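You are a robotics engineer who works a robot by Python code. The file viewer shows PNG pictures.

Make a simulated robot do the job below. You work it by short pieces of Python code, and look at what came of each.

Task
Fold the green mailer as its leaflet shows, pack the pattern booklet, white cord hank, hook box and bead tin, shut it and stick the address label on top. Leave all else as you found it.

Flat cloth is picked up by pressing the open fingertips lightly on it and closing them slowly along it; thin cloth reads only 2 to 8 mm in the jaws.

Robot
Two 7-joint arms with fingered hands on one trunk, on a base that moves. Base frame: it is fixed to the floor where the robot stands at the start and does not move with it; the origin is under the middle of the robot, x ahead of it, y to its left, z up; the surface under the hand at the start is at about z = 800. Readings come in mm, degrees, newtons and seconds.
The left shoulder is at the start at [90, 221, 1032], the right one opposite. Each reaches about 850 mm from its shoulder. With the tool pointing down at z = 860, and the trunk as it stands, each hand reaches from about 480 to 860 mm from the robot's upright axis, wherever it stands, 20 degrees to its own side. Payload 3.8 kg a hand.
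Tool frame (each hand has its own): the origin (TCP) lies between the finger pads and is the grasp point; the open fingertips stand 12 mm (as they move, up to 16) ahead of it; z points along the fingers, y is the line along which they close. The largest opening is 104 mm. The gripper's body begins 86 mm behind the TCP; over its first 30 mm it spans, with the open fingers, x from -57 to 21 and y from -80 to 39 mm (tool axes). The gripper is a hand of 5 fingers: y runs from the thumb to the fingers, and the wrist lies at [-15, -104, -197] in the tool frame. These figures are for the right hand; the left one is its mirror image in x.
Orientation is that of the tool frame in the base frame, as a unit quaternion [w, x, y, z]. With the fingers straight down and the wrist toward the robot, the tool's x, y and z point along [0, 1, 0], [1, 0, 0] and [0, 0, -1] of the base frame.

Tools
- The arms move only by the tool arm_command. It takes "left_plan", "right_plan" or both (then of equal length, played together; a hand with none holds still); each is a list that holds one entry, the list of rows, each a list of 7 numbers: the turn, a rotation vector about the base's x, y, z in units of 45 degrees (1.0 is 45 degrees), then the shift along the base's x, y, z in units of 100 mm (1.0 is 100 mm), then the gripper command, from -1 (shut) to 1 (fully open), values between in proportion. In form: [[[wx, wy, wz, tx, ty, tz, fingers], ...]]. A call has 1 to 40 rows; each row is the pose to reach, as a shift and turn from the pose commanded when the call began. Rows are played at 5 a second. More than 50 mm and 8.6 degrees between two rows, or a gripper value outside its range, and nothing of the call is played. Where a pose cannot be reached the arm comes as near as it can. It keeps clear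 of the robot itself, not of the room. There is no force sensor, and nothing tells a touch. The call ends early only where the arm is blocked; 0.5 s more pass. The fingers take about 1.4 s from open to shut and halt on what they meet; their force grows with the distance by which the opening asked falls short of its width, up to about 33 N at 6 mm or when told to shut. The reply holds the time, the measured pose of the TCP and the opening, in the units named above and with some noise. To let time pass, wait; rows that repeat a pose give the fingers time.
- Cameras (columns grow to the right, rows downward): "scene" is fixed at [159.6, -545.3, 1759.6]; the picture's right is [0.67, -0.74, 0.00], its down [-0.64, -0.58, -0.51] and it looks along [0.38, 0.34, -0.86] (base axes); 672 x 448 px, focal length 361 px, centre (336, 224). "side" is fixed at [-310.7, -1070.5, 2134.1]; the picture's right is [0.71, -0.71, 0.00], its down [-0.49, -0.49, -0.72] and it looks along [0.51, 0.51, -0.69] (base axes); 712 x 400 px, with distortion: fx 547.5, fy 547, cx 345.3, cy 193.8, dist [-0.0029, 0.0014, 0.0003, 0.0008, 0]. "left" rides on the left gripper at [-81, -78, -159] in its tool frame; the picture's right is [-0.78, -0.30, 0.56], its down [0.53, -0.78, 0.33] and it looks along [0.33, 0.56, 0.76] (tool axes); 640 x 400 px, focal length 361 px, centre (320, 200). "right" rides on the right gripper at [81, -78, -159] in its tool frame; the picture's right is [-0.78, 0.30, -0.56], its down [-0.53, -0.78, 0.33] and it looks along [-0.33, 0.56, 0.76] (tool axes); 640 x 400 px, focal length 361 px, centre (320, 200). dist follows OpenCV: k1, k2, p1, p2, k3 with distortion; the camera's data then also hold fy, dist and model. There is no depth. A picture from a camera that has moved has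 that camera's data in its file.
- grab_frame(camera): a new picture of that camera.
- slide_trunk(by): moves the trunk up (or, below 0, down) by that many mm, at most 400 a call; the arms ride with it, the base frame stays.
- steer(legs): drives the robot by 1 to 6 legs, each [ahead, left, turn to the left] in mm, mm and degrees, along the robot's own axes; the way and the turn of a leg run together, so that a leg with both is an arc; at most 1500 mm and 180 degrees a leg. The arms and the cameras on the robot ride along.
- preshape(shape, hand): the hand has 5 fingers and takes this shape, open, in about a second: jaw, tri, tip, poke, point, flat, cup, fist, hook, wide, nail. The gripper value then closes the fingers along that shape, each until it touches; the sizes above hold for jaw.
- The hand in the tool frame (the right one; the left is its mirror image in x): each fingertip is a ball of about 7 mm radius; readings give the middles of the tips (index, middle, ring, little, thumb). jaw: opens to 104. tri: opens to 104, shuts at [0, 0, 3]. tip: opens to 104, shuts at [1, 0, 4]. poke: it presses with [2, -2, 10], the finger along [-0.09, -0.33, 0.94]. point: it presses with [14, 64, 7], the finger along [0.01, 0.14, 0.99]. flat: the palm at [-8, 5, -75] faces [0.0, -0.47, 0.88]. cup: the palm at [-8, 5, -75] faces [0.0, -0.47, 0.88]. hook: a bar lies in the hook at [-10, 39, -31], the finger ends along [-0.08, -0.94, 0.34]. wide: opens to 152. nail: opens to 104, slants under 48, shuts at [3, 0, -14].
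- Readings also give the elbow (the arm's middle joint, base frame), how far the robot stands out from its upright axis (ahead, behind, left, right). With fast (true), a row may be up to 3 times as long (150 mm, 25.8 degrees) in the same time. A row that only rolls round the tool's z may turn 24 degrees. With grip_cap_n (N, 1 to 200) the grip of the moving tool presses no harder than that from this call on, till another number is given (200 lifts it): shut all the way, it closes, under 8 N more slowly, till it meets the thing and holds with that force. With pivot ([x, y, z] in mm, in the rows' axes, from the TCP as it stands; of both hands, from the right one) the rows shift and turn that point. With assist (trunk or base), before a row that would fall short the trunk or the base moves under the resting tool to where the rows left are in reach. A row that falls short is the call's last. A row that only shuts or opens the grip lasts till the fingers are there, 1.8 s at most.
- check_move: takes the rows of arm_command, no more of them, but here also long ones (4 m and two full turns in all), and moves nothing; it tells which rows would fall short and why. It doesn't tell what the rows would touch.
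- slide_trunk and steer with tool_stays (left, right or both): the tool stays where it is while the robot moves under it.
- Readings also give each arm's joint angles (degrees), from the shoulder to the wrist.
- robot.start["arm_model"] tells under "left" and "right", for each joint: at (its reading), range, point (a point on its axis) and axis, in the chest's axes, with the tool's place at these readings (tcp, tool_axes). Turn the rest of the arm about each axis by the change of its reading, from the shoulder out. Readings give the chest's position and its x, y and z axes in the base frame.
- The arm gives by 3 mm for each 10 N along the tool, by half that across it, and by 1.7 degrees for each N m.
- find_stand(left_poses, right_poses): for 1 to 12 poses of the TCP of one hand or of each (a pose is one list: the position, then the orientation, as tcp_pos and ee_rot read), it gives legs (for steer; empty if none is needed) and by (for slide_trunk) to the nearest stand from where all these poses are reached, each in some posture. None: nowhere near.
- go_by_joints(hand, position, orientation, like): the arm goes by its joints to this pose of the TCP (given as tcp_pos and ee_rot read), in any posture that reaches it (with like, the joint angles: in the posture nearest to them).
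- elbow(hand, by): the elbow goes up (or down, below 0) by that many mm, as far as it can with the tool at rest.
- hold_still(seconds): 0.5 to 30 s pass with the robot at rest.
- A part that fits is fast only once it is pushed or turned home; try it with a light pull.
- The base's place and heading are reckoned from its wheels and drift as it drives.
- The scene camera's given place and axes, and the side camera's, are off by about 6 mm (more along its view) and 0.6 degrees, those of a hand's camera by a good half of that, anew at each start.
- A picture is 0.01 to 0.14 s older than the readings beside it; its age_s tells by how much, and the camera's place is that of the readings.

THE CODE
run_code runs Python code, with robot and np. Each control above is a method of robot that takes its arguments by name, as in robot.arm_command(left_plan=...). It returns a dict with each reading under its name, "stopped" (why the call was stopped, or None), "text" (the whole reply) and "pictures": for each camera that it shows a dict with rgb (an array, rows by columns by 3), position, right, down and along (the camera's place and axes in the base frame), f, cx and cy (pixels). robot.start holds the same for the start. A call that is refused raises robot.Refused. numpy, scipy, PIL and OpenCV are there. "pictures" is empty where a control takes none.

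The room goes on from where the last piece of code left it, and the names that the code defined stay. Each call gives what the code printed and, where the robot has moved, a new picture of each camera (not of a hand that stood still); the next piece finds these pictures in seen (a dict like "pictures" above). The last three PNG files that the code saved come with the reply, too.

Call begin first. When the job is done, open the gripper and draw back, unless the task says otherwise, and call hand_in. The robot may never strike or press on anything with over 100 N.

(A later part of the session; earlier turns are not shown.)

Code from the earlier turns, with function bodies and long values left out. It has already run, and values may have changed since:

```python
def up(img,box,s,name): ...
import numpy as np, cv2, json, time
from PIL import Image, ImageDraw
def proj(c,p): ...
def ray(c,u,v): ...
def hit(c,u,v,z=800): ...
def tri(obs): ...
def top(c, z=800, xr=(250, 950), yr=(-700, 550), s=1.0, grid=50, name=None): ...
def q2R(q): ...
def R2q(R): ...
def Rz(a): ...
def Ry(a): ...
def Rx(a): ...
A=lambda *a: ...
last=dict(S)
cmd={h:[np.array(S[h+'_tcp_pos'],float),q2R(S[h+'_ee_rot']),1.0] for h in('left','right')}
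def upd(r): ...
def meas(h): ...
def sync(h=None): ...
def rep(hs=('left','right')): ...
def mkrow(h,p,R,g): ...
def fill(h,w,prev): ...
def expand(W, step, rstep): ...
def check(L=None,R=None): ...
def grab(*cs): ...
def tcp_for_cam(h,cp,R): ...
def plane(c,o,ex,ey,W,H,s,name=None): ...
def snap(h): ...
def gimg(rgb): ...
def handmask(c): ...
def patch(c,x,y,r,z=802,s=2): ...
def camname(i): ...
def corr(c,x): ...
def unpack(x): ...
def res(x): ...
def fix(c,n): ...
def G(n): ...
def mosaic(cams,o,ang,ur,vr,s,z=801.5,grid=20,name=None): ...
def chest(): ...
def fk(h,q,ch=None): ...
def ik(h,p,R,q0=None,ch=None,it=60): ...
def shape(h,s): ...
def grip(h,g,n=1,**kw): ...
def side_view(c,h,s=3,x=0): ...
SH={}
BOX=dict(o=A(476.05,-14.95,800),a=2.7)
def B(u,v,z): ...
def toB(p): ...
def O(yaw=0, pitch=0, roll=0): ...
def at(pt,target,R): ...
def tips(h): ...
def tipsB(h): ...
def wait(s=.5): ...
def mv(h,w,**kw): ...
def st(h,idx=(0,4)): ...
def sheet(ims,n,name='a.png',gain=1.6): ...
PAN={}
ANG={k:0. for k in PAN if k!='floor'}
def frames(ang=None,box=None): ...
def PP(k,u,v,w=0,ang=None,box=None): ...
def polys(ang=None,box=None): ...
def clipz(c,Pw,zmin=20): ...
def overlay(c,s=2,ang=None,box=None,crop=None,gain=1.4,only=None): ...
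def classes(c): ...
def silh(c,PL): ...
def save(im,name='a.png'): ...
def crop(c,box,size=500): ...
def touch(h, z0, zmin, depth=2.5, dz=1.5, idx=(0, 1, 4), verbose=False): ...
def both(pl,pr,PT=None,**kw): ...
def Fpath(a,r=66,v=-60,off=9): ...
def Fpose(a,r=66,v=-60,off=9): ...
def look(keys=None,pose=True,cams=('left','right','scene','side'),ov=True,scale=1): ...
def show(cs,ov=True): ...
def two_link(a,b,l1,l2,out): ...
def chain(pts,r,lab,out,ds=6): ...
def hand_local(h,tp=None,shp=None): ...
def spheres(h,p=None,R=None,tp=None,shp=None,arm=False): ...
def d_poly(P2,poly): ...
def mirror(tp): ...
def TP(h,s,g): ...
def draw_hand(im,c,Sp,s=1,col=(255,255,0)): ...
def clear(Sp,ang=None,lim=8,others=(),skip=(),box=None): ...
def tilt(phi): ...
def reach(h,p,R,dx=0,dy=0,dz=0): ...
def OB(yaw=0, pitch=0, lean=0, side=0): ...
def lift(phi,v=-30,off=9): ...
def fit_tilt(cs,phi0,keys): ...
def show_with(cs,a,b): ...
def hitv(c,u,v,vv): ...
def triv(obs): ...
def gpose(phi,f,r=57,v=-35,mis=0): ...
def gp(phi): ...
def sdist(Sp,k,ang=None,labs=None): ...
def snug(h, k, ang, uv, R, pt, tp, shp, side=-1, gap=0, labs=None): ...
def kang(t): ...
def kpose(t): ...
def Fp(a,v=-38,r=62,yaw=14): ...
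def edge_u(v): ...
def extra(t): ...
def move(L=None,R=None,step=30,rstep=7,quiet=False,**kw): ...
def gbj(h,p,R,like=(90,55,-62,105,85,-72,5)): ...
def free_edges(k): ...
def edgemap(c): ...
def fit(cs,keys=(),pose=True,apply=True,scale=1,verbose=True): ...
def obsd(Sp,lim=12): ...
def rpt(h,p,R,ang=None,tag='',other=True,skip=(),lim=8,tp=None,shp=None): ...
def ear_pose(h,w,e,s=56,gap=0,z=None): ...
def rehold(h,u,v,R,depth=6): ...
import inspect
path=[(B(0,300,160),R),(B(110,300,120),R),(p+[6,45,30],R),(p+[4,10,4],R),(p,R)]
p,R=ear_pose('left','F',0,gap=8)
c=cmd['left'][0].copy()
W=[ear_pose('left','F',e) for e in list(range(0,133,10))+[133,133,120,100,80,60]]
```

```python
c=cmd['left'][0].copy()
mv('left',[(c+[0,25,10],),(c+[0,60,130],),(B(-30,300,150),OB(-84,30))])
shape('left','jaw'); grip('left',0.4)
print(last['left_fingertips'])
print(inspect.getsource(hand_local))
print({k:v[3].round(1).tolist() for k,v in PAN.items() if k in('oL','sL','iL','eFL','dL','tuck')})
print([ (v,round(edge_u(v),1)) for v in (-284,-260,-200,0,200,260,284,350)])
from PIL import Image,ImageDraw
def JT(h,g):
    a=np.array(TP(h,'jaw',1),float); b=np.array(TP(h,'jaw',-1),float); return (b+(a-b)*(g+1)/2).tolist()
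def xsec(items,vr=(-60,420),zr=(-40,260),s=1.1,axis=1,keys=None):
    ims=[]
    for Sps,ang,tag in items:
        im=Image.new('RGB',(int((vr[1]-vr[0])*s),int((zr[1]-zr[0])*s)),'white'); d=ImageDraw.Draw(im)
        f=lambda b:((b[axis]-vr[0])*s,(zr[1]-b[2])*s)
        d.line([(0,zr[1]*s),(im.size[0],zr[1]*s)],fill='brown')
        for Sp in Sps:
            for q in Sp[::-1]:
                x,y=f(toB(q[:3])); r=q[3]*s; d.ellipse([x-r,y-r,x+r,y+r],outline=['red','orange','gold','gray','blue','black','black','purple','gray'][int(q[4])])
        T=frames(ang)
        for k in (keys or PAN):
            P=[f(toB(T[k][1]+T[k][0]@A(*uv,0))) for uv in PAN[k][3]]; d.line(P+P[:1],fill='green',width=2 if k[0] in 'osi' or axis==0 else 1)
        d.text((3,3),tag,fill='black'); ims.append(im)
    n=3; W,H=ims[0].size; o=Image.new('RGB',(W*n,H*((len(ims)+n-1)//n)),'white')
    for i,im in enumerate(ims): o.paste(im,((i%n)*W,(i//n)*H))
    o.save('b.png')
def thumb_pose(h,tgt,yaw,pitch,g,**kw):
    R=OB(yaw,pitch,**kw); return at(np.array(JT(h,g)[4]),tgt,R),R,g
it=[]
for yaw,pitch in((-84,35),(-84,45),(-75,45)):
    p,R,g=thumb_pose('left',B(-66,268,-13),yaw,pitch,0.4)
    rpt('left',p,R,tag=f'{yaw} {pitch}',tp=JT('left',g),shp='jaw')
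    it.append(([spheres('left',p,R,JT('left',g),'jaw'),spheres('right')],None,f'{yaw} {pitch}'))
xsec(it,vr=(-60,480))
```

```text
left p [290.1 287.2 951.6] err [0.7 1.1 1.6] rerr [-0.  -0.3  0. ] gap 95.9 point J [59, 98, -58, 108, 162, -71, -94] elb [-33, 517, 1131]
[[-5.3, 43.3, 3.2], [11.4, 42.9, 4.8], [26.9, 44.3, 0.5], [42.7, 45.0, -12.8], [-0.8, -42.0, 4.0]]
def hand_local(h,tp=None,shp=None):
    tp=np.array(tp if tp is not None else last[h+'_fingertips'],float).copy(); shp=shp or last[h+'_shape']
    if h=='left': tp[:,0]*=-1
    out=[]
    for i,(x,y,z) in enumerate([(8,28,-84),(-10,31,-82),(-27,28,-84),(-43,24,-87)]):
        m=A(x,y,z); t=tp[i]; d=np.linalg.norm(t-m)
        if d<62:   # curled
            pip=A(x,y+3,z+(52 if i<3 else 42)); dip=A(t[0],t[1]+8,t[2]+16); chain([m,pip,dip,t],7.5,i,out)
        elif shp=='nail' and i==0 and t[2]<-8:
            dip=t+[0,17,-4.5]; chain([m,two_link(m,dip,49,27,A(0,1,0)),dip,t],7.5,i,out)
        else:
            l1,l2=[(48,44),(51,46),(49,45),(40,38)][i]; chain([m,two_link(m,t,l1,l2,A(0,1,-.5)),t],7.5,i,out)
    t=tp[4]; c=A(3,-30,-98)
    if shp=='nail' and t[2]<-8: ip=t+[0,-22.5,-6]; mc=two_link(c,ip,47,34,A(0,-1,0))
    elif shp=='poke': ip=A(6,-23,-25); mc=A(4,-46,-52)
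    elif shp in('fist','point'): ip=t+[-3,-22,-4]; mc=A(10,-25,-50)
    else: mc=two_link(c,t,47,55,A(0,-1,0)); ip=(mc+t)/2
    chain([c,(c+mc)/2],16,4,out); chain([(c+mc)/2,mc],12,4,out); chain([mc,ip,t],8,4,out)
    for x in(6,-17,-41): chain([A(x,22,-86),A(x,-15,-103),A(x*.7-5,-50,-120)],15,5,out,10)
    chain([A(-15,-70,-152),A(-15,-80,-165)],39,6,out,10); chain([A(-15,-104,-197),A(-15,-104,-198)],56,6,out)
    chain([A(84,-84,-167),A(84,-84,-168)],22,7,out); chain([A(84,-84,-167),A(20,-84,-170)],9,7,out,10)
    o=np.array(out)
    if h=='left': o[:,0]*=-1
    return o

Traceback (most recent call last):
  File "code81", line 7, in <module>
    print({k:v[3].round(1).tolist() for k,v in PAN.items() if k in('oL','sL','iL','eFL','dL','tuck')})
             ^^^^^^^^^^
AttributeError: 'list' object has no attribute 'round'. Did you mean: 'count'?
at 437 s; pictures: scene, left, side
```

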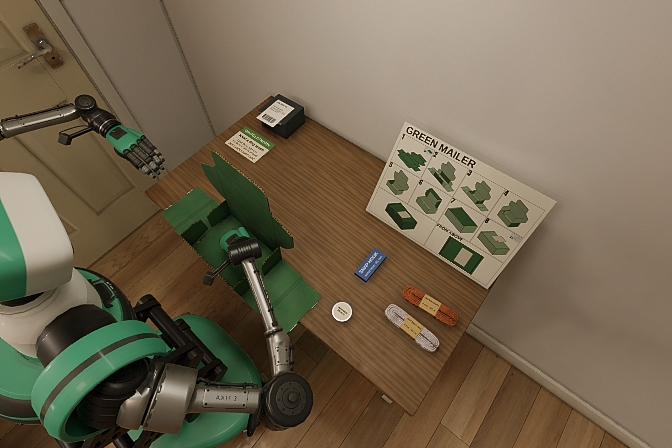

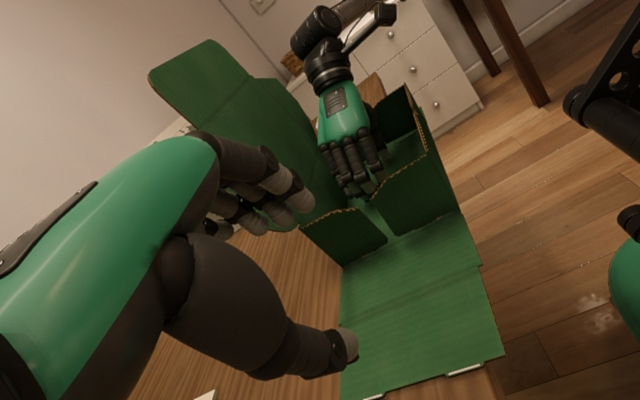

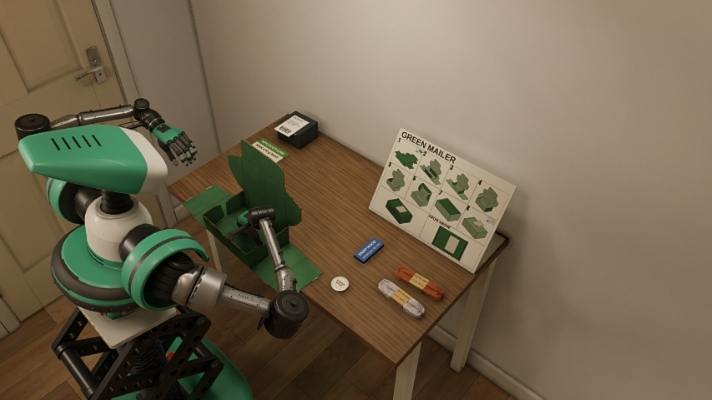

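```python
print({k:np.round(v[3],1).tolist() for k,v in PAN.items() if k in('oL','sL','iL','eFL','dL','tuck')})
print([ (v,round(edge_u(v),1)) for v in (-284,-260,-200,0,200,260,284,350)])
from PIL import Image,ImageDraw
def JT(h,g):
    a=np.array(TP(h,'jaw',1),float); b=np.array(TP(h,'jaw',-1),float); return (b+(a-b)*(g+1)/2).tolist()
def xsec(items,vr=(-60,420),zr=(-40,260),s=1.1,axis=1,keys=None,n=3):
    ims=[]
    for Sps,ang,tag in items:
        im=Image.new('RGB',(int((vr[1]-vr[0])*s),int((zr[1]-zr[0])*s)),'white'); d=ImageDraw.Draw(im)
        f=lambda b:((b[axis]-vr[0])*s,(zr[1]-b[2])*s)
        d.line([(0,zr[1]*s),(im.size[0],zr[1]*s)],fill='brown')
        for Sp in Sps:
            for q in Sp[::-1]:
                x,y=f(toB(q[:3])); r=q[3]*s; d.ellipse([x-r,y-r,x+r,y+r],outline=['red','orange','gold','gray','blue','black','black','purple','gray'][int(q[4])])
        T=frames(ang)
        for k in (keys or PAN):
            P=[f(toB(T[k][1]+T[k][0]@A(*uv,0))) for uv in PAN[k][3]]; d.line(P+P[:1],fill='green',width=2 if k[0] in 'osi' or axis==0 else 1)
        d.text((3,3),tag,fill='black'); ims.append(im)
    W,H=ims[0].size; o=Image.new('RGB',(W*n,H*((len(ims)+n-1)//n)),'white')
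    for i,im in enumerate(ims): o.paste(im,((i%n)*W,(i//n)*H))
    o.save('b.png')
def thumb_pose(h,tgt,yaw,pitch,g,**kw):
    R=OB(yaw,pitch,**kw); return at(np.array(JT(h,g)[4]),tgt,R),R,g
it=[]
for yaw,pitch in((-84,35),(-84,45),(-75,45)):
    p,R,g=thumb_pose('left',B(-66,268,-13),yaw,pitch,0.4)
    rpt('left',p,R,tag=f'{yaw} {pitch}',tp=JT('left',g),shp='jaw')
    it.append(([spheres('left',p,R,JT('left',g),'jaw'),spheres('right')],None,f'{yaw} {pitch}'))
xsec(it,vr=(-60,480))
print(robot.start['arm_model']['left'])
```

```text
{'tuck': [[305.5, -102.5], [360.0, -102.5], [373.5, -96.5], [379.0, -83.0], [379.0, 83.0], [373.5, 96.5], [360.0, 102.5], [305.5, 102.5]], 'eFL': [[-79.5, 115.5], [-79.5, 183.5], [-83.5, 187.5], [-138.0, 187.5], [-150.5, 162.5], [-153.7, 115.5]], 'oL': [[-78.3, 118.5], [-78.3, 198.0], [78.3, 198.0], [78.3, 118.5]], 'sL': [[-74.0, 198.0], [-74.0, 204.5], [74.0, 204.5], [74.0, 198.0]], 'iL': [[-74.0, 204.5], [-70.5, 281.0], [70.5, 281.0], [74.0, 204.5]], 'dL': [[158.5, 107.5], [160.5, 120.0], [166.0, 132.0], [175.0, 143.5], [187.0, 154.5], [202.0, 165.5], [221.0, 177.0], [274.0, 177.0], [299.0, 107.5]]}
[(-284, np.float64(-15.1)), (-260, np.float64(-16.8)), (-200, np.float64(-21.0)), (0, np.float64(-34.9)), (200, np.float64(-48.9)), (260, np.float64(-53.1)), (284, np.float64(-54.8)), (350, np.float64(-59.4))]
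-84 35 NO3[78, 91, -101, 112, 164, -55, -116] thumb-iL-:-6 thumb-table:4 
-84 45 ok[-14, 58, 8, 106, 140, -74, -98] thumb-iL+:-7 thumb-table:4 
-75 45 NO49[108, 94, -136, 110, 164, -57, -128] thumb-iL+:-8 thumb-table:4 
{'at': [114.35, 30.73, -54.31, 108.53, 70.81, -115.17, 65.62], 'range': [[-66.0, 170.0], [-23.0, 147.0], [-147.0, 147.0], [2.0, 144.0], [-164.0, 164.0], [-115.0, 115.0], [-172.0, 172.0]], 'point': [[39.6, 152.1, 0.2], [39.6, 221.2, 0.2], [108.2, 265.9, 31.2], [272.4, 349.7, 124.5], [283.2, 271.0, 199.2], [256.7, 87.2, 322.6], [300.8, 87.2, 289.8]], 'axis': [[0.0, -1.0, 0.0001], [-0.4126, 0.0001, 0.9109], [-0.783, -0.511, -0.3546], [0.6067, -0.5016, -0.6168], [0.1187, 0.8243, -0.5536], [-0.5429, -0.4129, -0.7313], [-0.8029, 0.0, 0.5961]], 'slides': [False, False, False, False, False, False, False], 'tcp': [412.6, 72.2, 162.9], 'tool_axes': [[-0.0001, 1.0, -0.0001], [0.9593, 0.0001, 0.2825], [0.2825, -0.0001, -0.9593]]}
at 437 s; pictures: b.png
```

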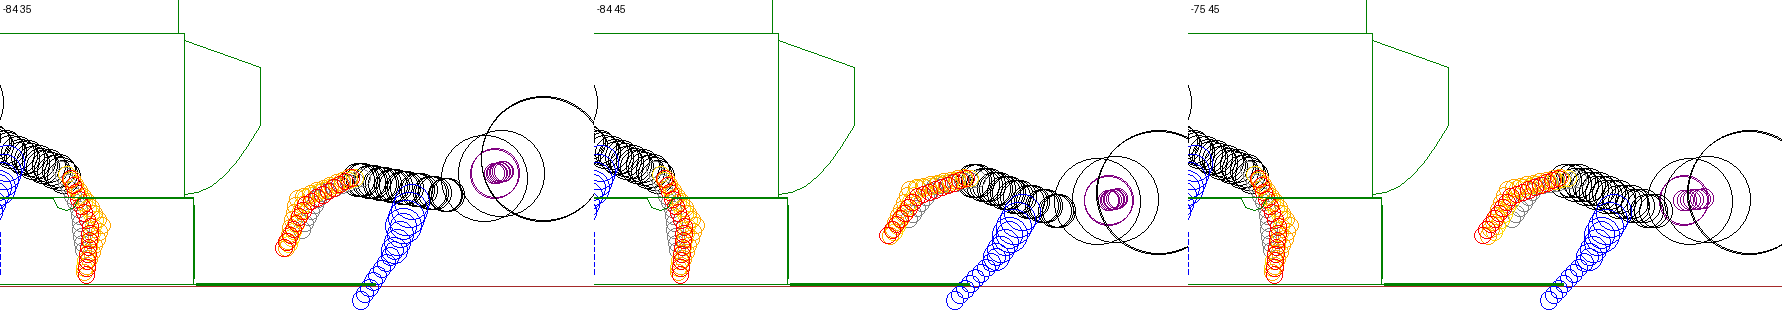

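```python
def SK(h): return 'L' if h=='left' else 'R'
def wall_ang(h,al,th):
    s=SK(h); return {'o'+s:al,'s'+s:min(th,90),'i'+s:max(0,th-90)}
def phaseA(h,al,th,yaw=88,pitch=45,g=0.2,u=None,gap=0,vv=266):
    sg=1 if h=='left' else -1
    if u is None: u=np.interp(al,[0,45,90],[-66,-64,-50])
    R=OB(-sg*yaw,pitch); tp=JT(h,g)
    return snug(h,'i'+SK(h),wall_ang(h,al,th),(u,sg*vv),R,np.array(tp[4]),tp,'jaw',labs=[4],gap=gap),R,g
def phaseB(h,th,zT,r,u=-10,yaw=90,press=0):
    sg=1 if h=='left' else -1; k='i'+SK(h); ang=wall_ang(h,90,th)
    T=A(u,sg*(127.5-press),zT); Fp=toB(PP(k,u,sg*(204.5+r),-8.5,ang=ang))
    d=Fp-T; pitch=np.degrees(np.arctan2(d[2],-sg*d[1])); L=np.hypot(d[1],d[2]); g=np.clip((L-15)/52-1,-1,1)
    R=OB(-sg*yaw,pitch); return at(np.array(JT(h,g)[4]),B(*T),R),R,g,pitch
it=[];PS=[]
for al,th in((0,0),(20,0),(45,0),(70,0),(90,0),(90,45)):
    p,R,g=phaseA('left',al,th); ang=wall_ang('left',al,th); PS.append((p,R))
    rpt('left',p,R,ang,tag=f'A {al} {th} {toB(p).round()}',tp=JT('left',g),shp='jaw')
    it.append(([spheres('left',p,R,JT('left',g),'jaw'),spheres('right')],ang,f'A {al} {th}'))
for th,zT,r in((30,55,48),(60,55,52),(90,52,54),(120,46,54),(150,38,52),(180,30,50)):
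    p,R,g,pi=phaseB('left',th,zT,r); ang=wall_ang('left',90,th); PS.append((p,R))
    rpt('left',p,R,ang,tag=f'B {th} pitch {pi:.0f} g {g:.2f} {toB(p).round()}',tp=JT('left',g),shp='jaw')
    it.append(([spheres('left',p,R,JT('left',g),'jaw'),spheres('right')],ang,f'B {th}'))
xsec(it,vr=(-80,440),s=1.0)
for dx,dy in((-60,0),(-60,80),(0,100),(-100,100),(-60,160)):
    print(dx,dy,[reach('left',p,R,dx,dy) for p,R in (PS[0],PS[2],PS[4],PS[5],PS[6],PS[8],PS[11])],reach('right',B(0,-50,8),OB(84,0,-6),dx,dy))
```

```text
A 0 0 [-65. 242.   5.] ok[-8, 59, 1, 102, 141, -78, -100] thumb-iL-:-0 thumb-table:4 
A 20 0 [-64. 237.  66.] NO30[96, 91, -115, 109, 164, -67, -117] thumb-iL-:-1 
A 45 0 [-63. 204. 127.] NO13[121, 96, -129, 119, 164, -63, -103] thumb-iL-:-1 
A 70 0 [-55. 152. 165.] NO20[103, 91, -105, 125, 164, -53, -98] thumb-iL-:-1 
A 90 0 [-49. 102. 176.] ok[16, 64, -9, 128, 137, -55, -67] thumb-iL-:-1 
A 90 45 [-49.  52. 162.] ok[33, 66, -32, 129, 137, -43, -68] thumb-iL-:-1 
B 30 pitch 69 g 0.29 [-10. 116.  93.] ok[12, 33, -8, 100, 139, -78, -88] thumb-eFL-:2 thumb-oL-:0 index-iL-:-1 middle-iL-:-2 ring-iL-:2 
B 60 pitch 48 g 0.31 [-10. 103.  86.] ok[23, 56, -25, 111, 138, -60, -84] thumb-eFL-:2 thumb-oL-:0 index-iL-:-2 middle-iL-:-2 ring-iL-:1 
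B 90 pitch 28 g 0.23 [-10.  95.  72.] ok[49, 65, -51, 117, 126, -52, -68] thumb-eFL-:2 thumb-oL-:0 index-iL-:-3 middle-iL-:-3 ring-iL-:1 middle-OTHER middle:26 
B 120 pitch 13 g 0.02 [-10.  97.  55.] ok[63, 63, -62, 119, 108, -55, -50] thumb-eFL-:2 thumb-oL-:0 index-iL-:-4 middle-iL-:-4 ring-iL-:-1 middle-OTHER middle:19 
B 150 pitch 2 g -0.35 [-10. 106.  41.] ok[70, 60, -68, 120, 98, -61, -40] thumb-eFL-:2 thumb-oL-:0 index-iL-:-6 middle-iL-:-6 ring-iL-:-3 little-iL-:4 middle-OTHER middle:20 
B 180 pitch 1 g -0.83 [-10. 119.  32.] ok[69, 62, -68, 120, 99, -61, -42] index-eFL+:-3 middle-eFL+:1 thumb-eFL-:2 middle-eKL+:-3 ring-eKL+:-3 little-eKL+:-1 index-oL+:-1 middle-oL+:-2 ring-oL+:-0 little-oL+:2 thumb-oL-:0 index-iL-:-8 middle-iL+:-8 ring-iL-:-7 little-iL-:-5 thumb-iL+:7 middle-OTHER middle:36 
-60 0 ['ok[13, 56, -13, 90, 138, -81, -97]', 'ok[14, 59, -3, 107, 140, -75, -78]', 'ok[36, 60, -25, 115, 137, -58, -68]', 'ok[42, 55, -35, 116, 131, -51, -65]', 'ok[25, 31, -14, 86, 139, -80, -89]', 'ok[54, 55, -50, 103, 123, -60, -68]', 'ok[72, 54, -68, 106, 101, -66, -48]'] ok[72, 50, -73, 110, 85, -55, -32]
-60 80 ['ok[17, 55, -23, 98, 137, -68, -95]', 'ok[25, 60, -20, 114, 138, -60, -76]', 'ok[47, 51, -39, 117, 127, -48, -59]', 'ok[51, 45, -46, 116, 119, -43, -55]', 'ok[28, 27, -23, 89, 136, -70, -90]', 'ok[59, 45, -56, 103, 114, -53, -58]', 'ok[75, 42, -71, 103, 94, -63, -38]'] ok[68, 62, -69, 111, 94, -55, -46]
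0 100 ['ok[1, 58, -15, 112, 137, -62, -96]', 'ok[8, 64, -9, 127, 138, -53, -77]', 'ok[45, 58, -42, 130, 125, -38, -56]', 'ok[51, 50, -53, 128, 114, -33, -48]', 'ok[19, 32, -25, 103, 138, -62, -92]', 'ok[58, 50, -60, 117, 109, -45, -51]', 'ok[74, 45, -74, 116, 88, -60, -27]'] ok[65, 74, -69, 124, 95, -50, -45]
-100 100 ['ok[30, 51, -34, 91, 138, -67, -95]', 'ok[37, 54, -30, 106, 135, -61, -74]', 'ok[53, 43, -41, 107, 123, -51, -58]', 'ok[55, 37, -47, 106, 117, -47, -56]', 'ok[35, 20, -24, 79, 133, -73, -90]', 'ok[62, 37, -56, 92, 112, -57, -60]', 'ok[77, 34, -71, 92, 95, -65, -42]'] ok[69, 58, -67, 101, 98, -59, -53]
-60 160 ['ok[27, 53, -38, 103, 136, -55, -93]', 'ok[38, 55, -37, 117, 131, -49, -70]', 'ok[56, 41, -50, 115, 114, -41, -49]', 'ok[59, 34, -56, 111, 108, -36, -46]', 'ok[30, 18, -28, 88, 130, -63, -90]', 'ok[63, 34, -62, 100, 105, -48, -50]', 'ok[78, 29, -75, 97, 89, -62, -30]'] ok[65, 71, -65, 108, 105, -57, -60]
at 437 s; pictures: b.png
```

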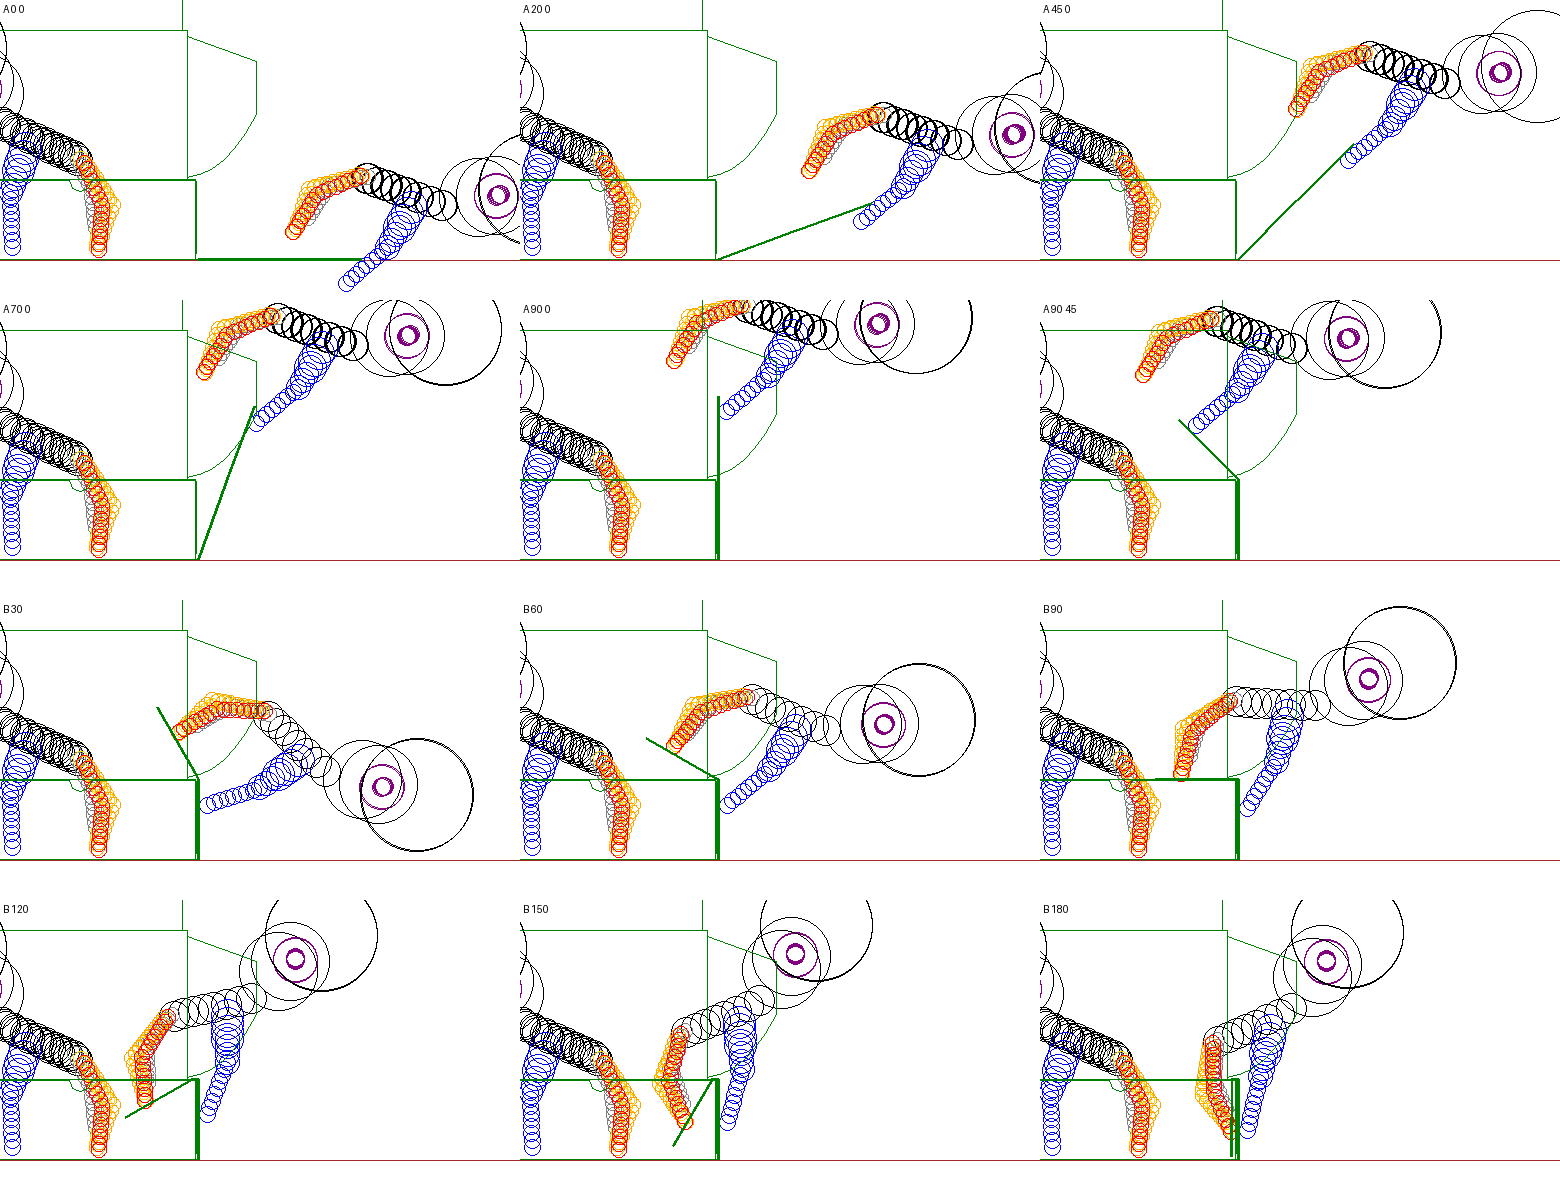

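```python
print(SH['jaw',1],SH['jaw',-1])
c=cmd['right'][0].copy(); c[2]=830
mv('right',[(c,)])
grip('right',0.0); print(last['right_fingertips'])
r=upd(robot.steer(legs=[[-75,65,0]],tool_stays='both')); print(extra(r['text']),r['stopped']); sync(); rep()
print({k:last[k] for k in last if 'base' in k or 'chest' in k})
for v in(-35,-42,-50):
    rpt('right',B(0,v,12),OB(84,0,-6),wall_ang('left',90,100),tag=str(v),lim=25,skip=('floor',))
```

```text
[[5.9, 58.6, 3.0], [-11.8, 58.4, 3.7], [-27.7, 59.3, 0.5], [-43.0, 57.7, -18.6], [0.4, -59.0, 2.6]] [[8.0, 2.8, 4.1], [-10.6, 1.6, 3.0], [-27.0, 3.9, -0.3], [-43.3, 6.1, -11.7], [0.4, -3.8, 2.0]]
right p [310.1 -39.5 829.2] err [-2.   0.6 -0.8] rerr [-0.2  0.  -0. ] gap 69.8 jaw J [62, 51, -64, 124, 74, -61, -21] elb [135, -432, 988]
[[6.4, 32.0, 4.1], [-10.4, 32.4, 3.7], [-26.2, 34.4, 0.2], [-42.2, 35.8, -11.3], [-0.3, -32.8, 3.1]]
[] None
left p [291.6 285.5 951.7] err [0. 0. 0.] rerr [0. 0. 0.] gap 73.5 jaw J [63, 78, -53, 101, 147, -67, -78] elb [-31, 568, 1065]
right p [310.2 -39.1 829.3] err [0. 0. 0.] rerr [0. 0. 0.] gap 50.9 jaw J [64, 52, -59, 109, 87, -63, -40] elb [56, -376, 999]
{'chest position': [-146.7, 65.0, 1112.8], 'chest axes': [[0.9819, -0.006, -0.1892], [0.0062, 1.0, 0.0004], [0.1892, -0.0016, 0.9819]]}
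-35 ok[70, 56, -70, 108, 91, -56, -42] little-K+:25 index-iL+:23 middle-iL+:16 ring-iL+:17 index-table:0 
-42 ok[70, 57, -70, 108, 92, -56, -43] little-K+:25 middle-iL+:22 ring-iL+:23 thumb-eFR+:22 index-table:0 
-50 ok[70, 58, -69, 108, 93, -56, -44] little-K+:25 thumb-eFR+:14 thumb-eKR+:23 index-table:0
at 442 s; pictures: scene, right, side
```

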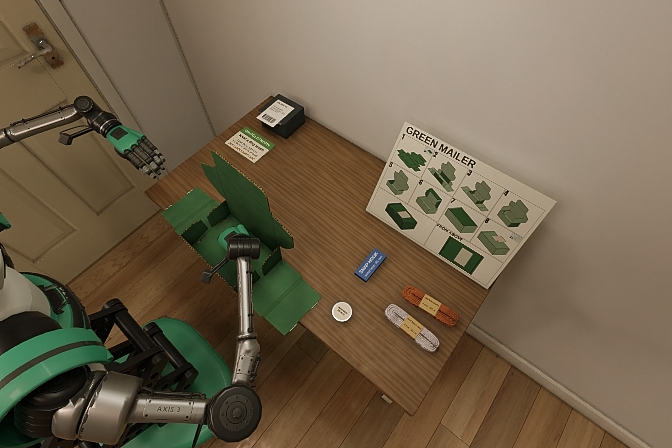

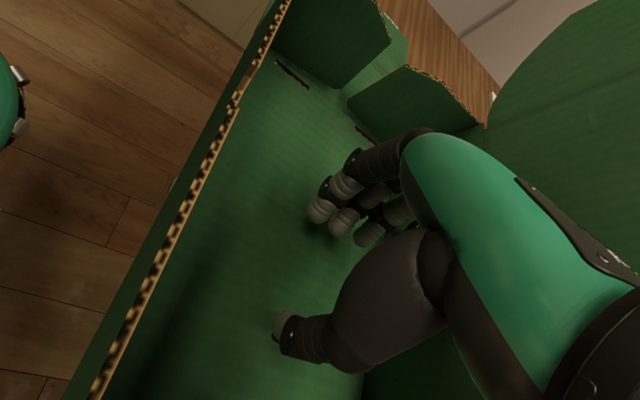

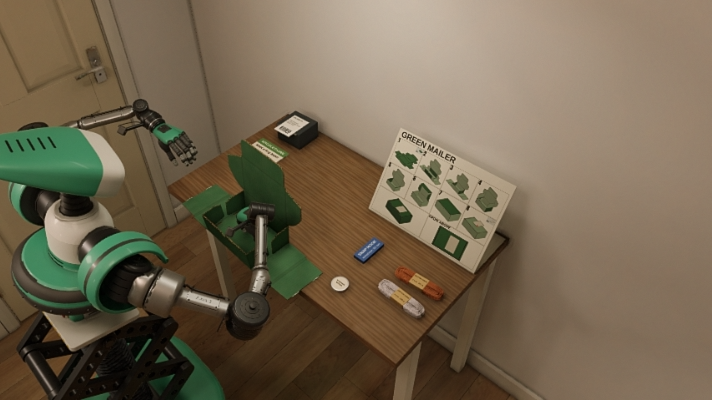

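```python
def JT(h,g):
    y=6.3+26.1*(g+1)
    t=np.array([[6.2,y,3.6],[-10.8,y+.4,3.8],[-26.7,y+1.8,.4],[-42.5,y+3,-12 if g<.6 else -17],[-.2,-y-.3,3]])
    if h=='left': t[:,0]*=-1
    return t.tolist()
def phaseB(h,th,zT,r,u=-10,yaw=90,press=0):
    sg=1 if h=='left' else -1; k='i'+SK(h); ang=wall_ang(h,90,th)
    T=A(u,sg*(127.5-press),zT); Fp=toB(PP(k,u,sg*(204.5+r),-8.5,ang=ang))
    d=Fp-T; pitch=np.degrees(np.arctan2(d[2],-sg*d[1])); L=np.hypot(d[1],d[2]); g=float(np.clip((L-12.9)/52.2-1,-1,1))
    R=OB(-sg*yaw,pitch); return at(np.array(JT(h,g)[4]),B(*T),R),R,g,pitch
mv('right',[(B(0,-42,28),OB(84,0,-6)),(B(0,-42,14),)])
touch('right',9,2,depth=6)
cs=look(['F','K','eKL','eFL'])
def pitchA(al): return np.interp(al,[0,45,90],[38,38,40])
WA=[phaseA('left',al,0,pitch=pitchA(al)) for al in range(0,91,6)]+[phaseA('left',90,th,pitch=40) for th in (10,20,30,40,50)]
p0,R0,g0=WA[0]
pre=[(p0+Rz(BOX['a']).apply([-6,40,60]),R0,g0),(p0+Rz(BOX['a']).apply([-6,40,-6]),),(p0+Rz(BOX['a']).apply([-3,0,-6]),)]
for w in pre: rpt('left',w[0],R0,tp=JT('left',g0),shp='jaw',tag='pre')
check(L=pre+WA)
```

```text
right p [311.5 -56.6 816.4] err [-0.2 -0.1  2.4] rerr [-0.3 -0.1  0.1] gap 51.5 jaw J [62, 55, -58, 108, 88, -62, -42] elb [47, -381, 994]
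r cmd [  0. -42.   9.] err [-0.4 -0.3  7.1] rot [ 0.2 -0.2 -0.2] gap 51.7 | i [5.7, 33.1, 4.1] B[-2.  -8.8 11.9] | m [-10.4, 32.4, 3.7] B[ 13.8 -11.2  14. ] | t [-1.0, -34.5, 3.2] B[ -2.7 -76.7  12.5]
fit o [312.6 -14.9 800. ] a -1.3 {'F': 85.5, 'K': 88.0, 'eKL': 89.5, 'eFL': 89.9}
pre ok[19, 64, -18, 101, 138, -71, -88]  
pre ok[22, 61, -28, 94, 138, -70, -97] index-iL+:1 middle-iL+:-0 ring-iL+:3 middle-table:4 
pre ok[28, 61, -37, 97, 139, -63, -96] index-oL+:3 middle-oL+:3 ring-oL+:7 index-sL+:-0 middle-sL+:-0 ring-sL+:4 index-iL+:-0 middle-iL+:-0 ring-iL+:3 thumb-iL-:4 middle-table:4 
every row is in reach
left fingertips at the last pose, as now bent (base frame): [[257.0, -4.0, 982.0], [274.0, -3.0, 981.0], [290.0, -1.0, 985.0], [306.0, 7.0, 996.0], [263.0, 64.0, 926.0]]
at 444 s; pictures: scene, right, side, a.png
```

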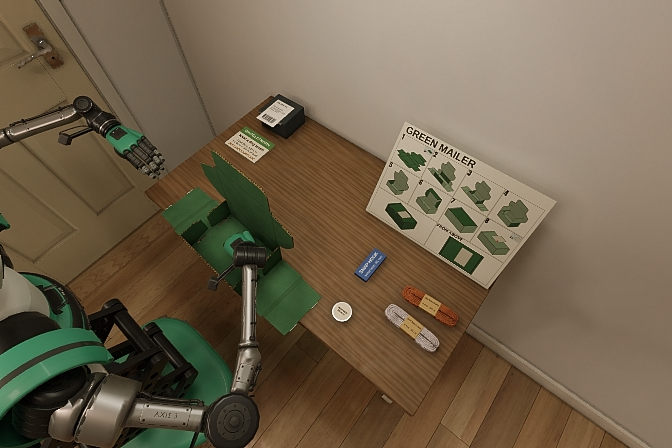

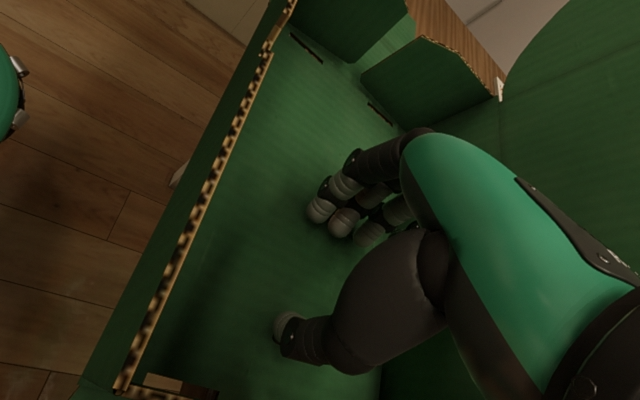

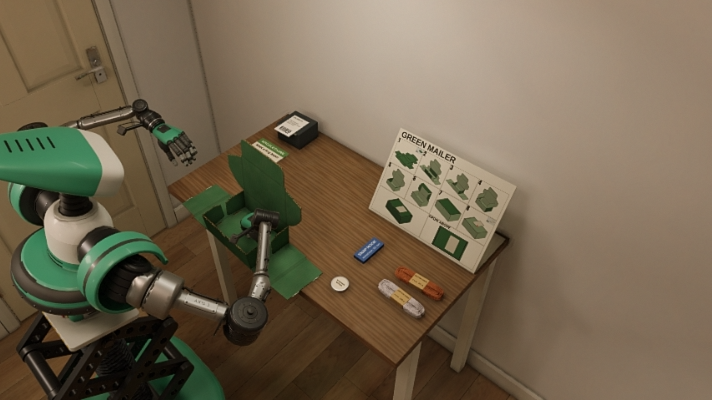

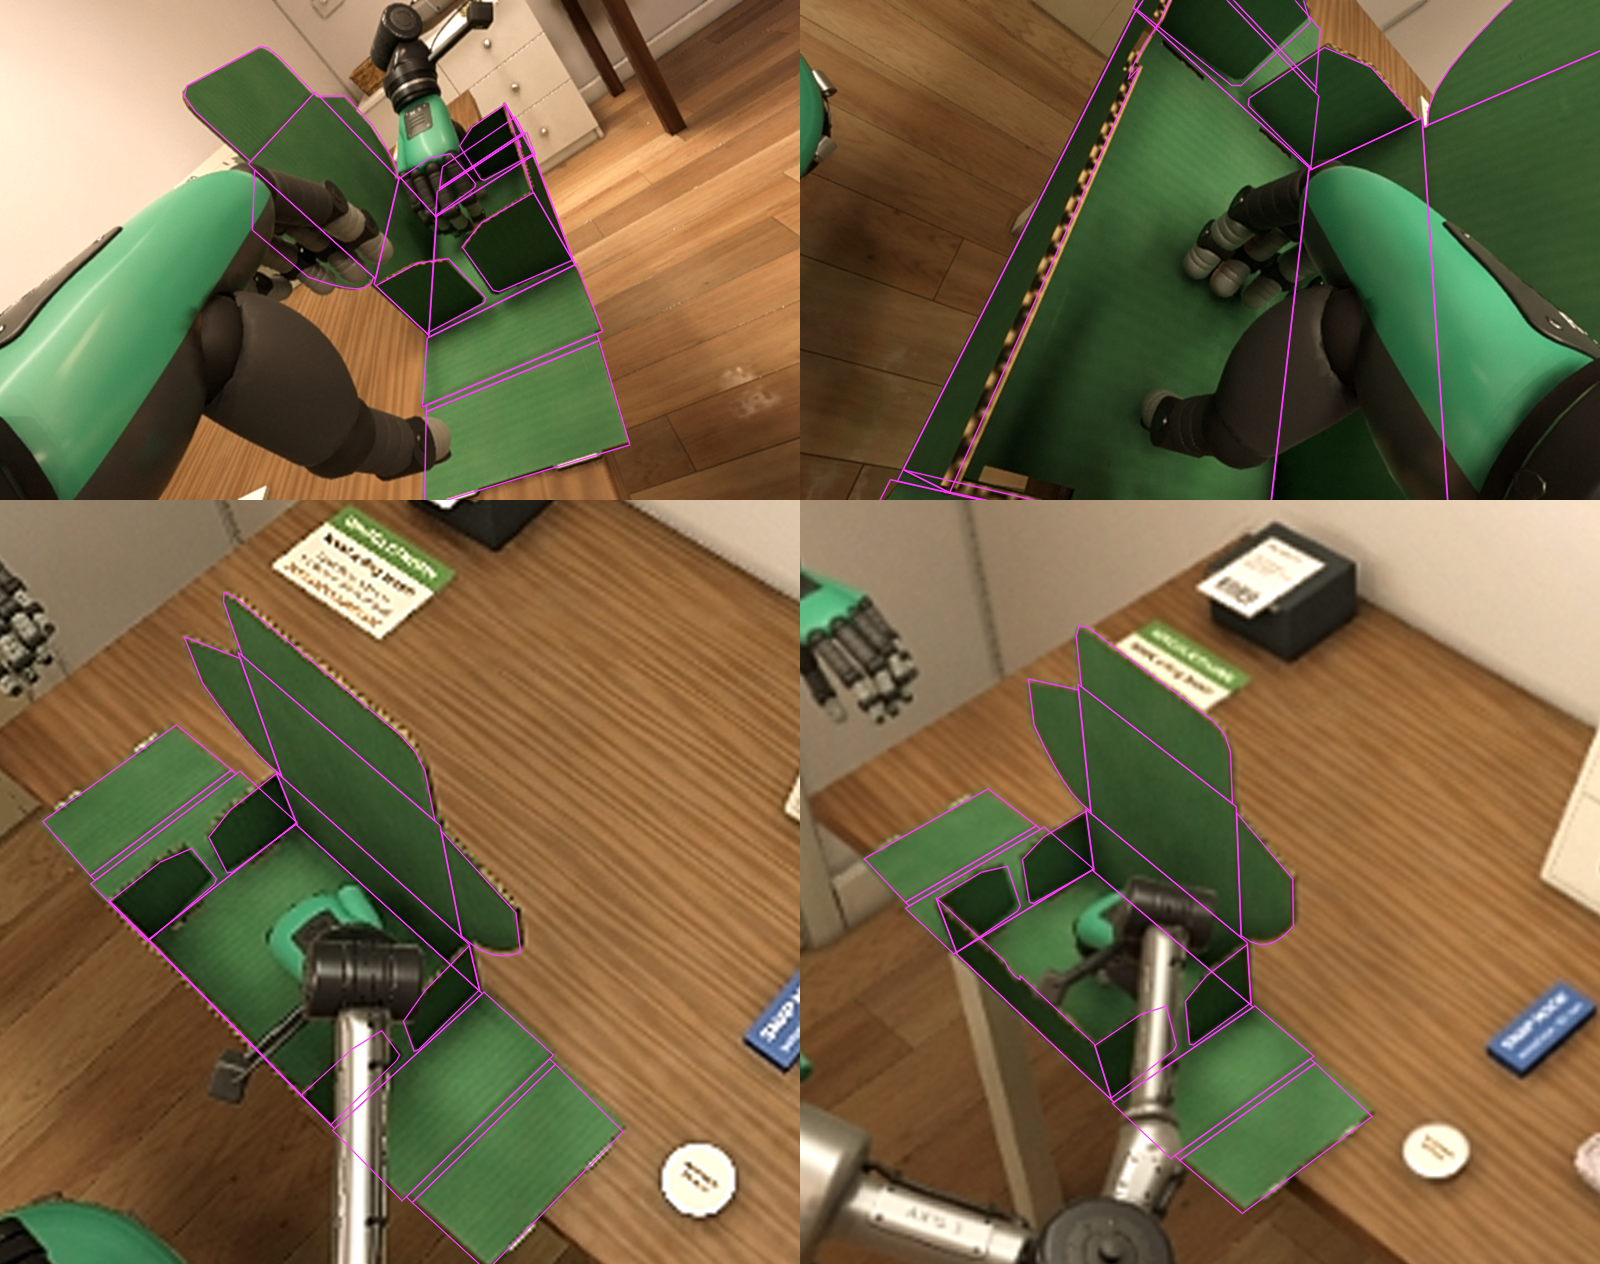

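```python
gA=0.5
WA=[phaseA('left',al,0,pitch=42,g=gA) for al in range(0,91,6)]+[phaseA('left',90,th,pitch=42,g=gA) for th in (10,20,30,40,50)]
p0,R0,g0=WA[0]
dB=lambda u,v,z: Rz(BOX['a']).apply([u,v,z])
pre=[(p0+dB(-6,40,60),R0,g0),(p0+dB(-6,40,-4),),(p0+dB(-2,0,-4),)]
for w in pre: rpt('left',w[0],R0,tp=JT('left',g0),shp='jaw',tag='pre',lim=10)
rpt('left',*WA[-1][:2],wall_ang('left',90,50),tp=JT('left',g0),shp='jaw',tag='end',lim=10)
mv('left',pre)
print(tipsB('left').round())
cs=look()
```

```text
pre ok[17, 60, -15, 100, 139, -73, -89]  
pre ok[19, 58, -24, 92, 139, -73, -98] thumb-table:5 
pre ok[24, 57, -31, 95, 138, -66, -97] thumb-iL-:2 thumb-table:4 
end ok[55, 44, -48, 113, 117, -45, -53] thumb-iL-:-1 
left p [249.3 222.1 790.2] err [-1.5  1.6 -1.6] rerr [ 0.1  0.2 -0.1] gap 78.9 jaw J [35, 65, -48, 95, 150, -62, -104] elb [-30, 542, 979]
[[-73. 200.  17.]
 [-56. 198.  18.]
 [-39. 202.  21.]
 [-26. 213.  29.]
 [-70. 269. -42.]]
at 447 s; pictures: scene, left, side, a.png
```

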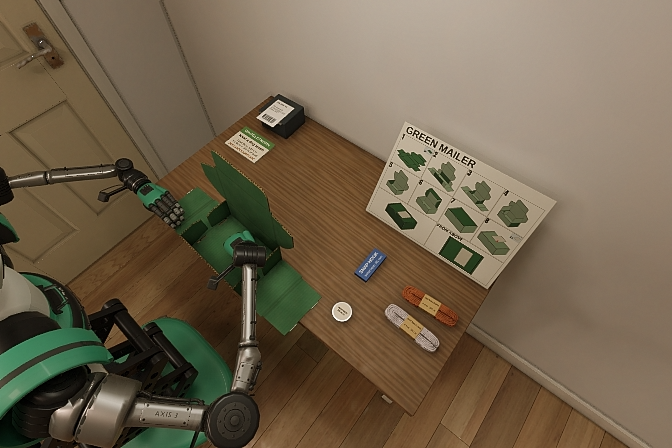

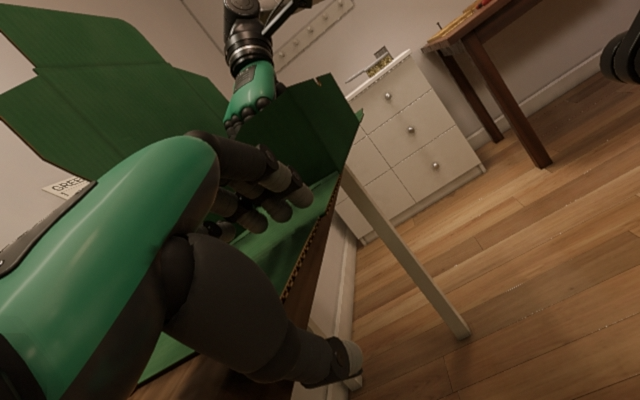

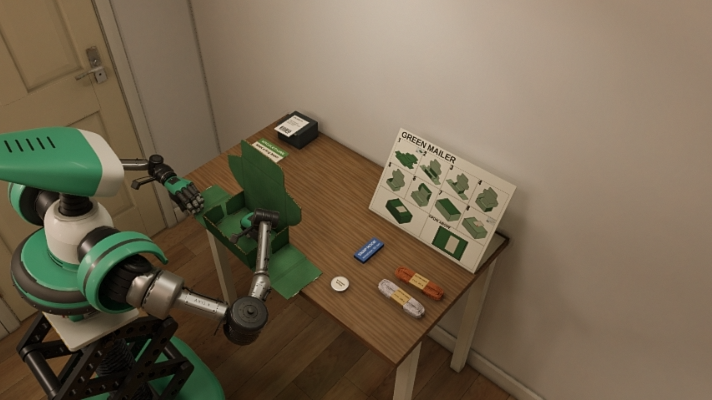

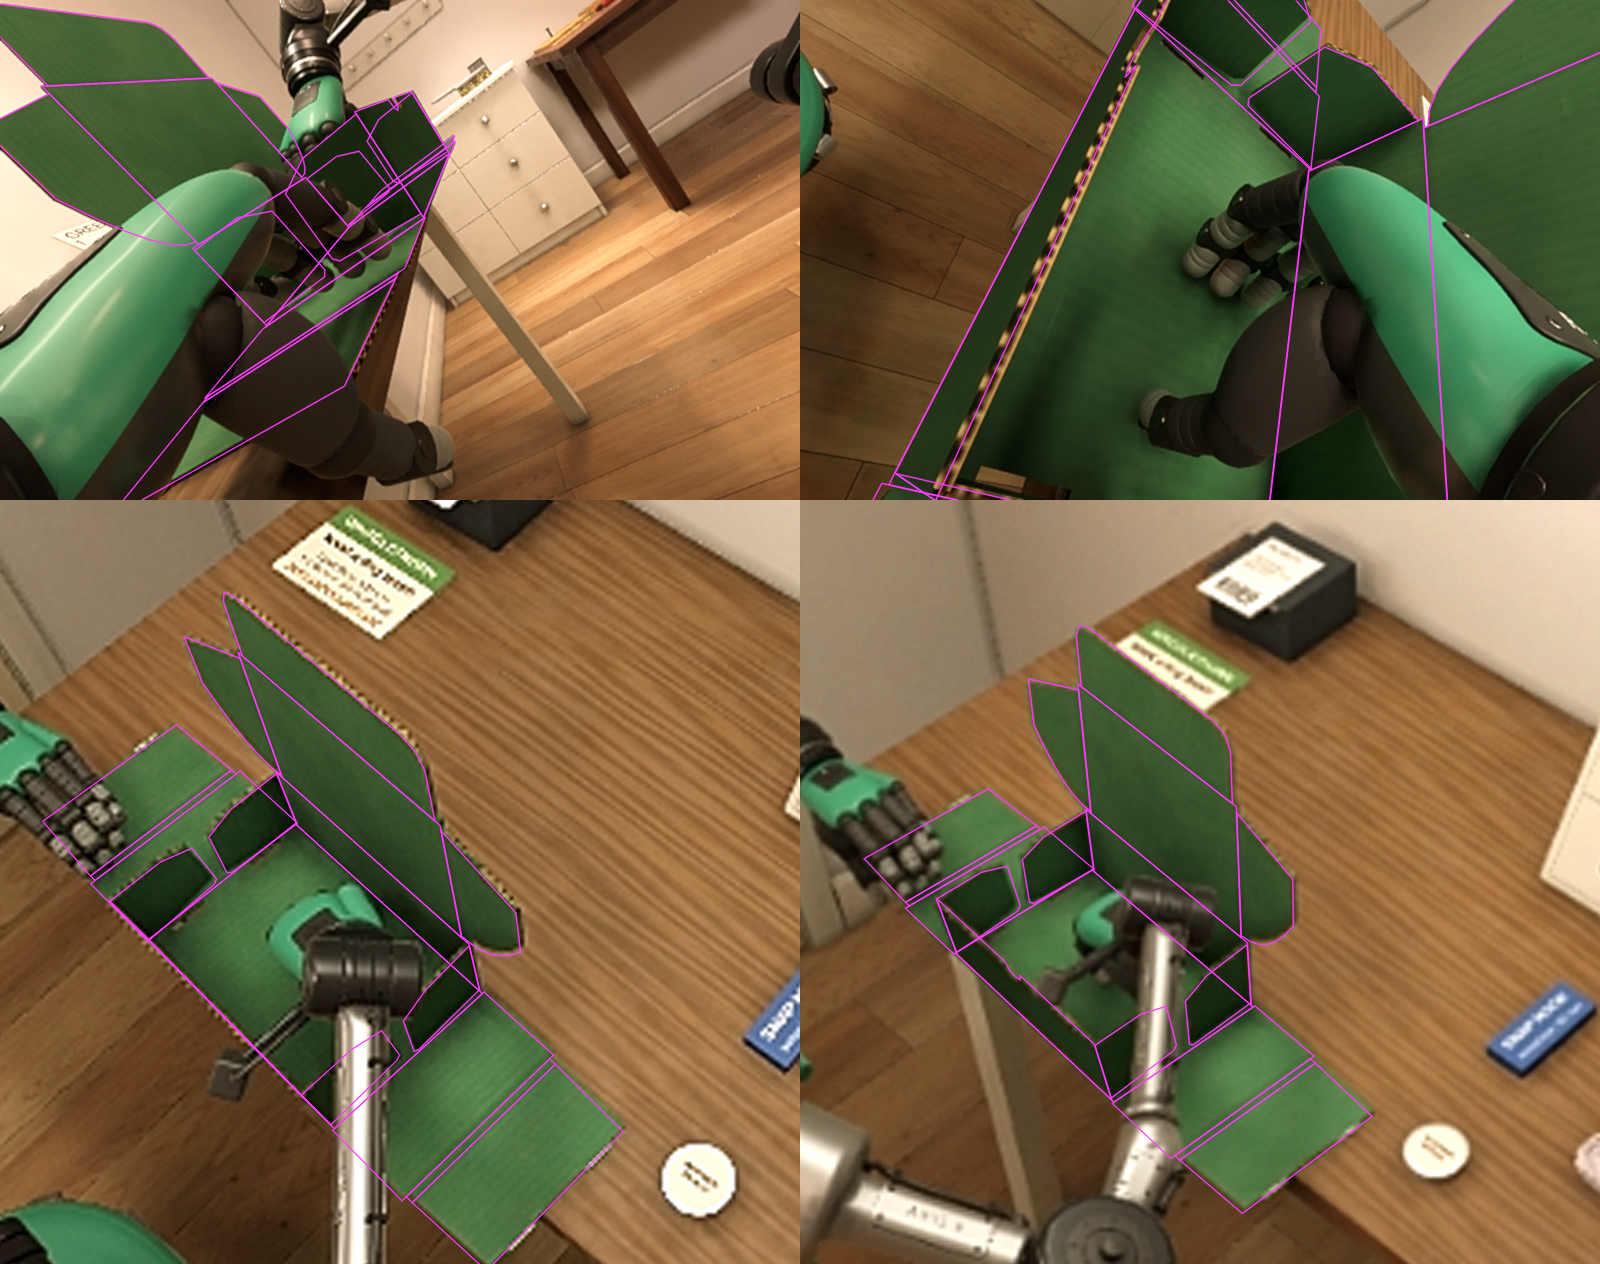

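```python
uA=lambda al: np.interp(al,[0,18,40,90],[-65,-65,-58,-50])
WA=[phaseA('left',al,0,pitch=42,g=gA,u=uA(al)) for al in range(0,49,4)]
print([clear(spheres('left',w[0],w[1],JT('left',gA),'jaw'),skip=('iL','oL','sL')) for w in WA[:7]])
mv('left',WA)
ANG.update(wall_ang('left',48,0))
print(tipsB('left').round())
cs=look(['oL','sL'])
```

```text
['thumb-table:3', 'thumb-table:3', 'thumb-table:3', 'thumb-table:5', '', '', '']
left p [259.7 181.1 935.7] err [-1.5  2.2 -1.1] rerr [ 0.1  0.2 -0.1] gap 77.6 jaw J [44, 68, -40, 110, 146, -57, -80] elb [-17, 549, 1011]
[[-62. 159. 163.]
 [-45. 158. 163.]
 [-27. 161. 166.]
 [-15. 172. 174.]
 [-59. 229. 101.]]
fit o [312.5 -13.9 800. ] a -1.21 {'oL': 43.3, 'sL': 6.2}
at 450 s; pictures: scene, left, side, a.png
```

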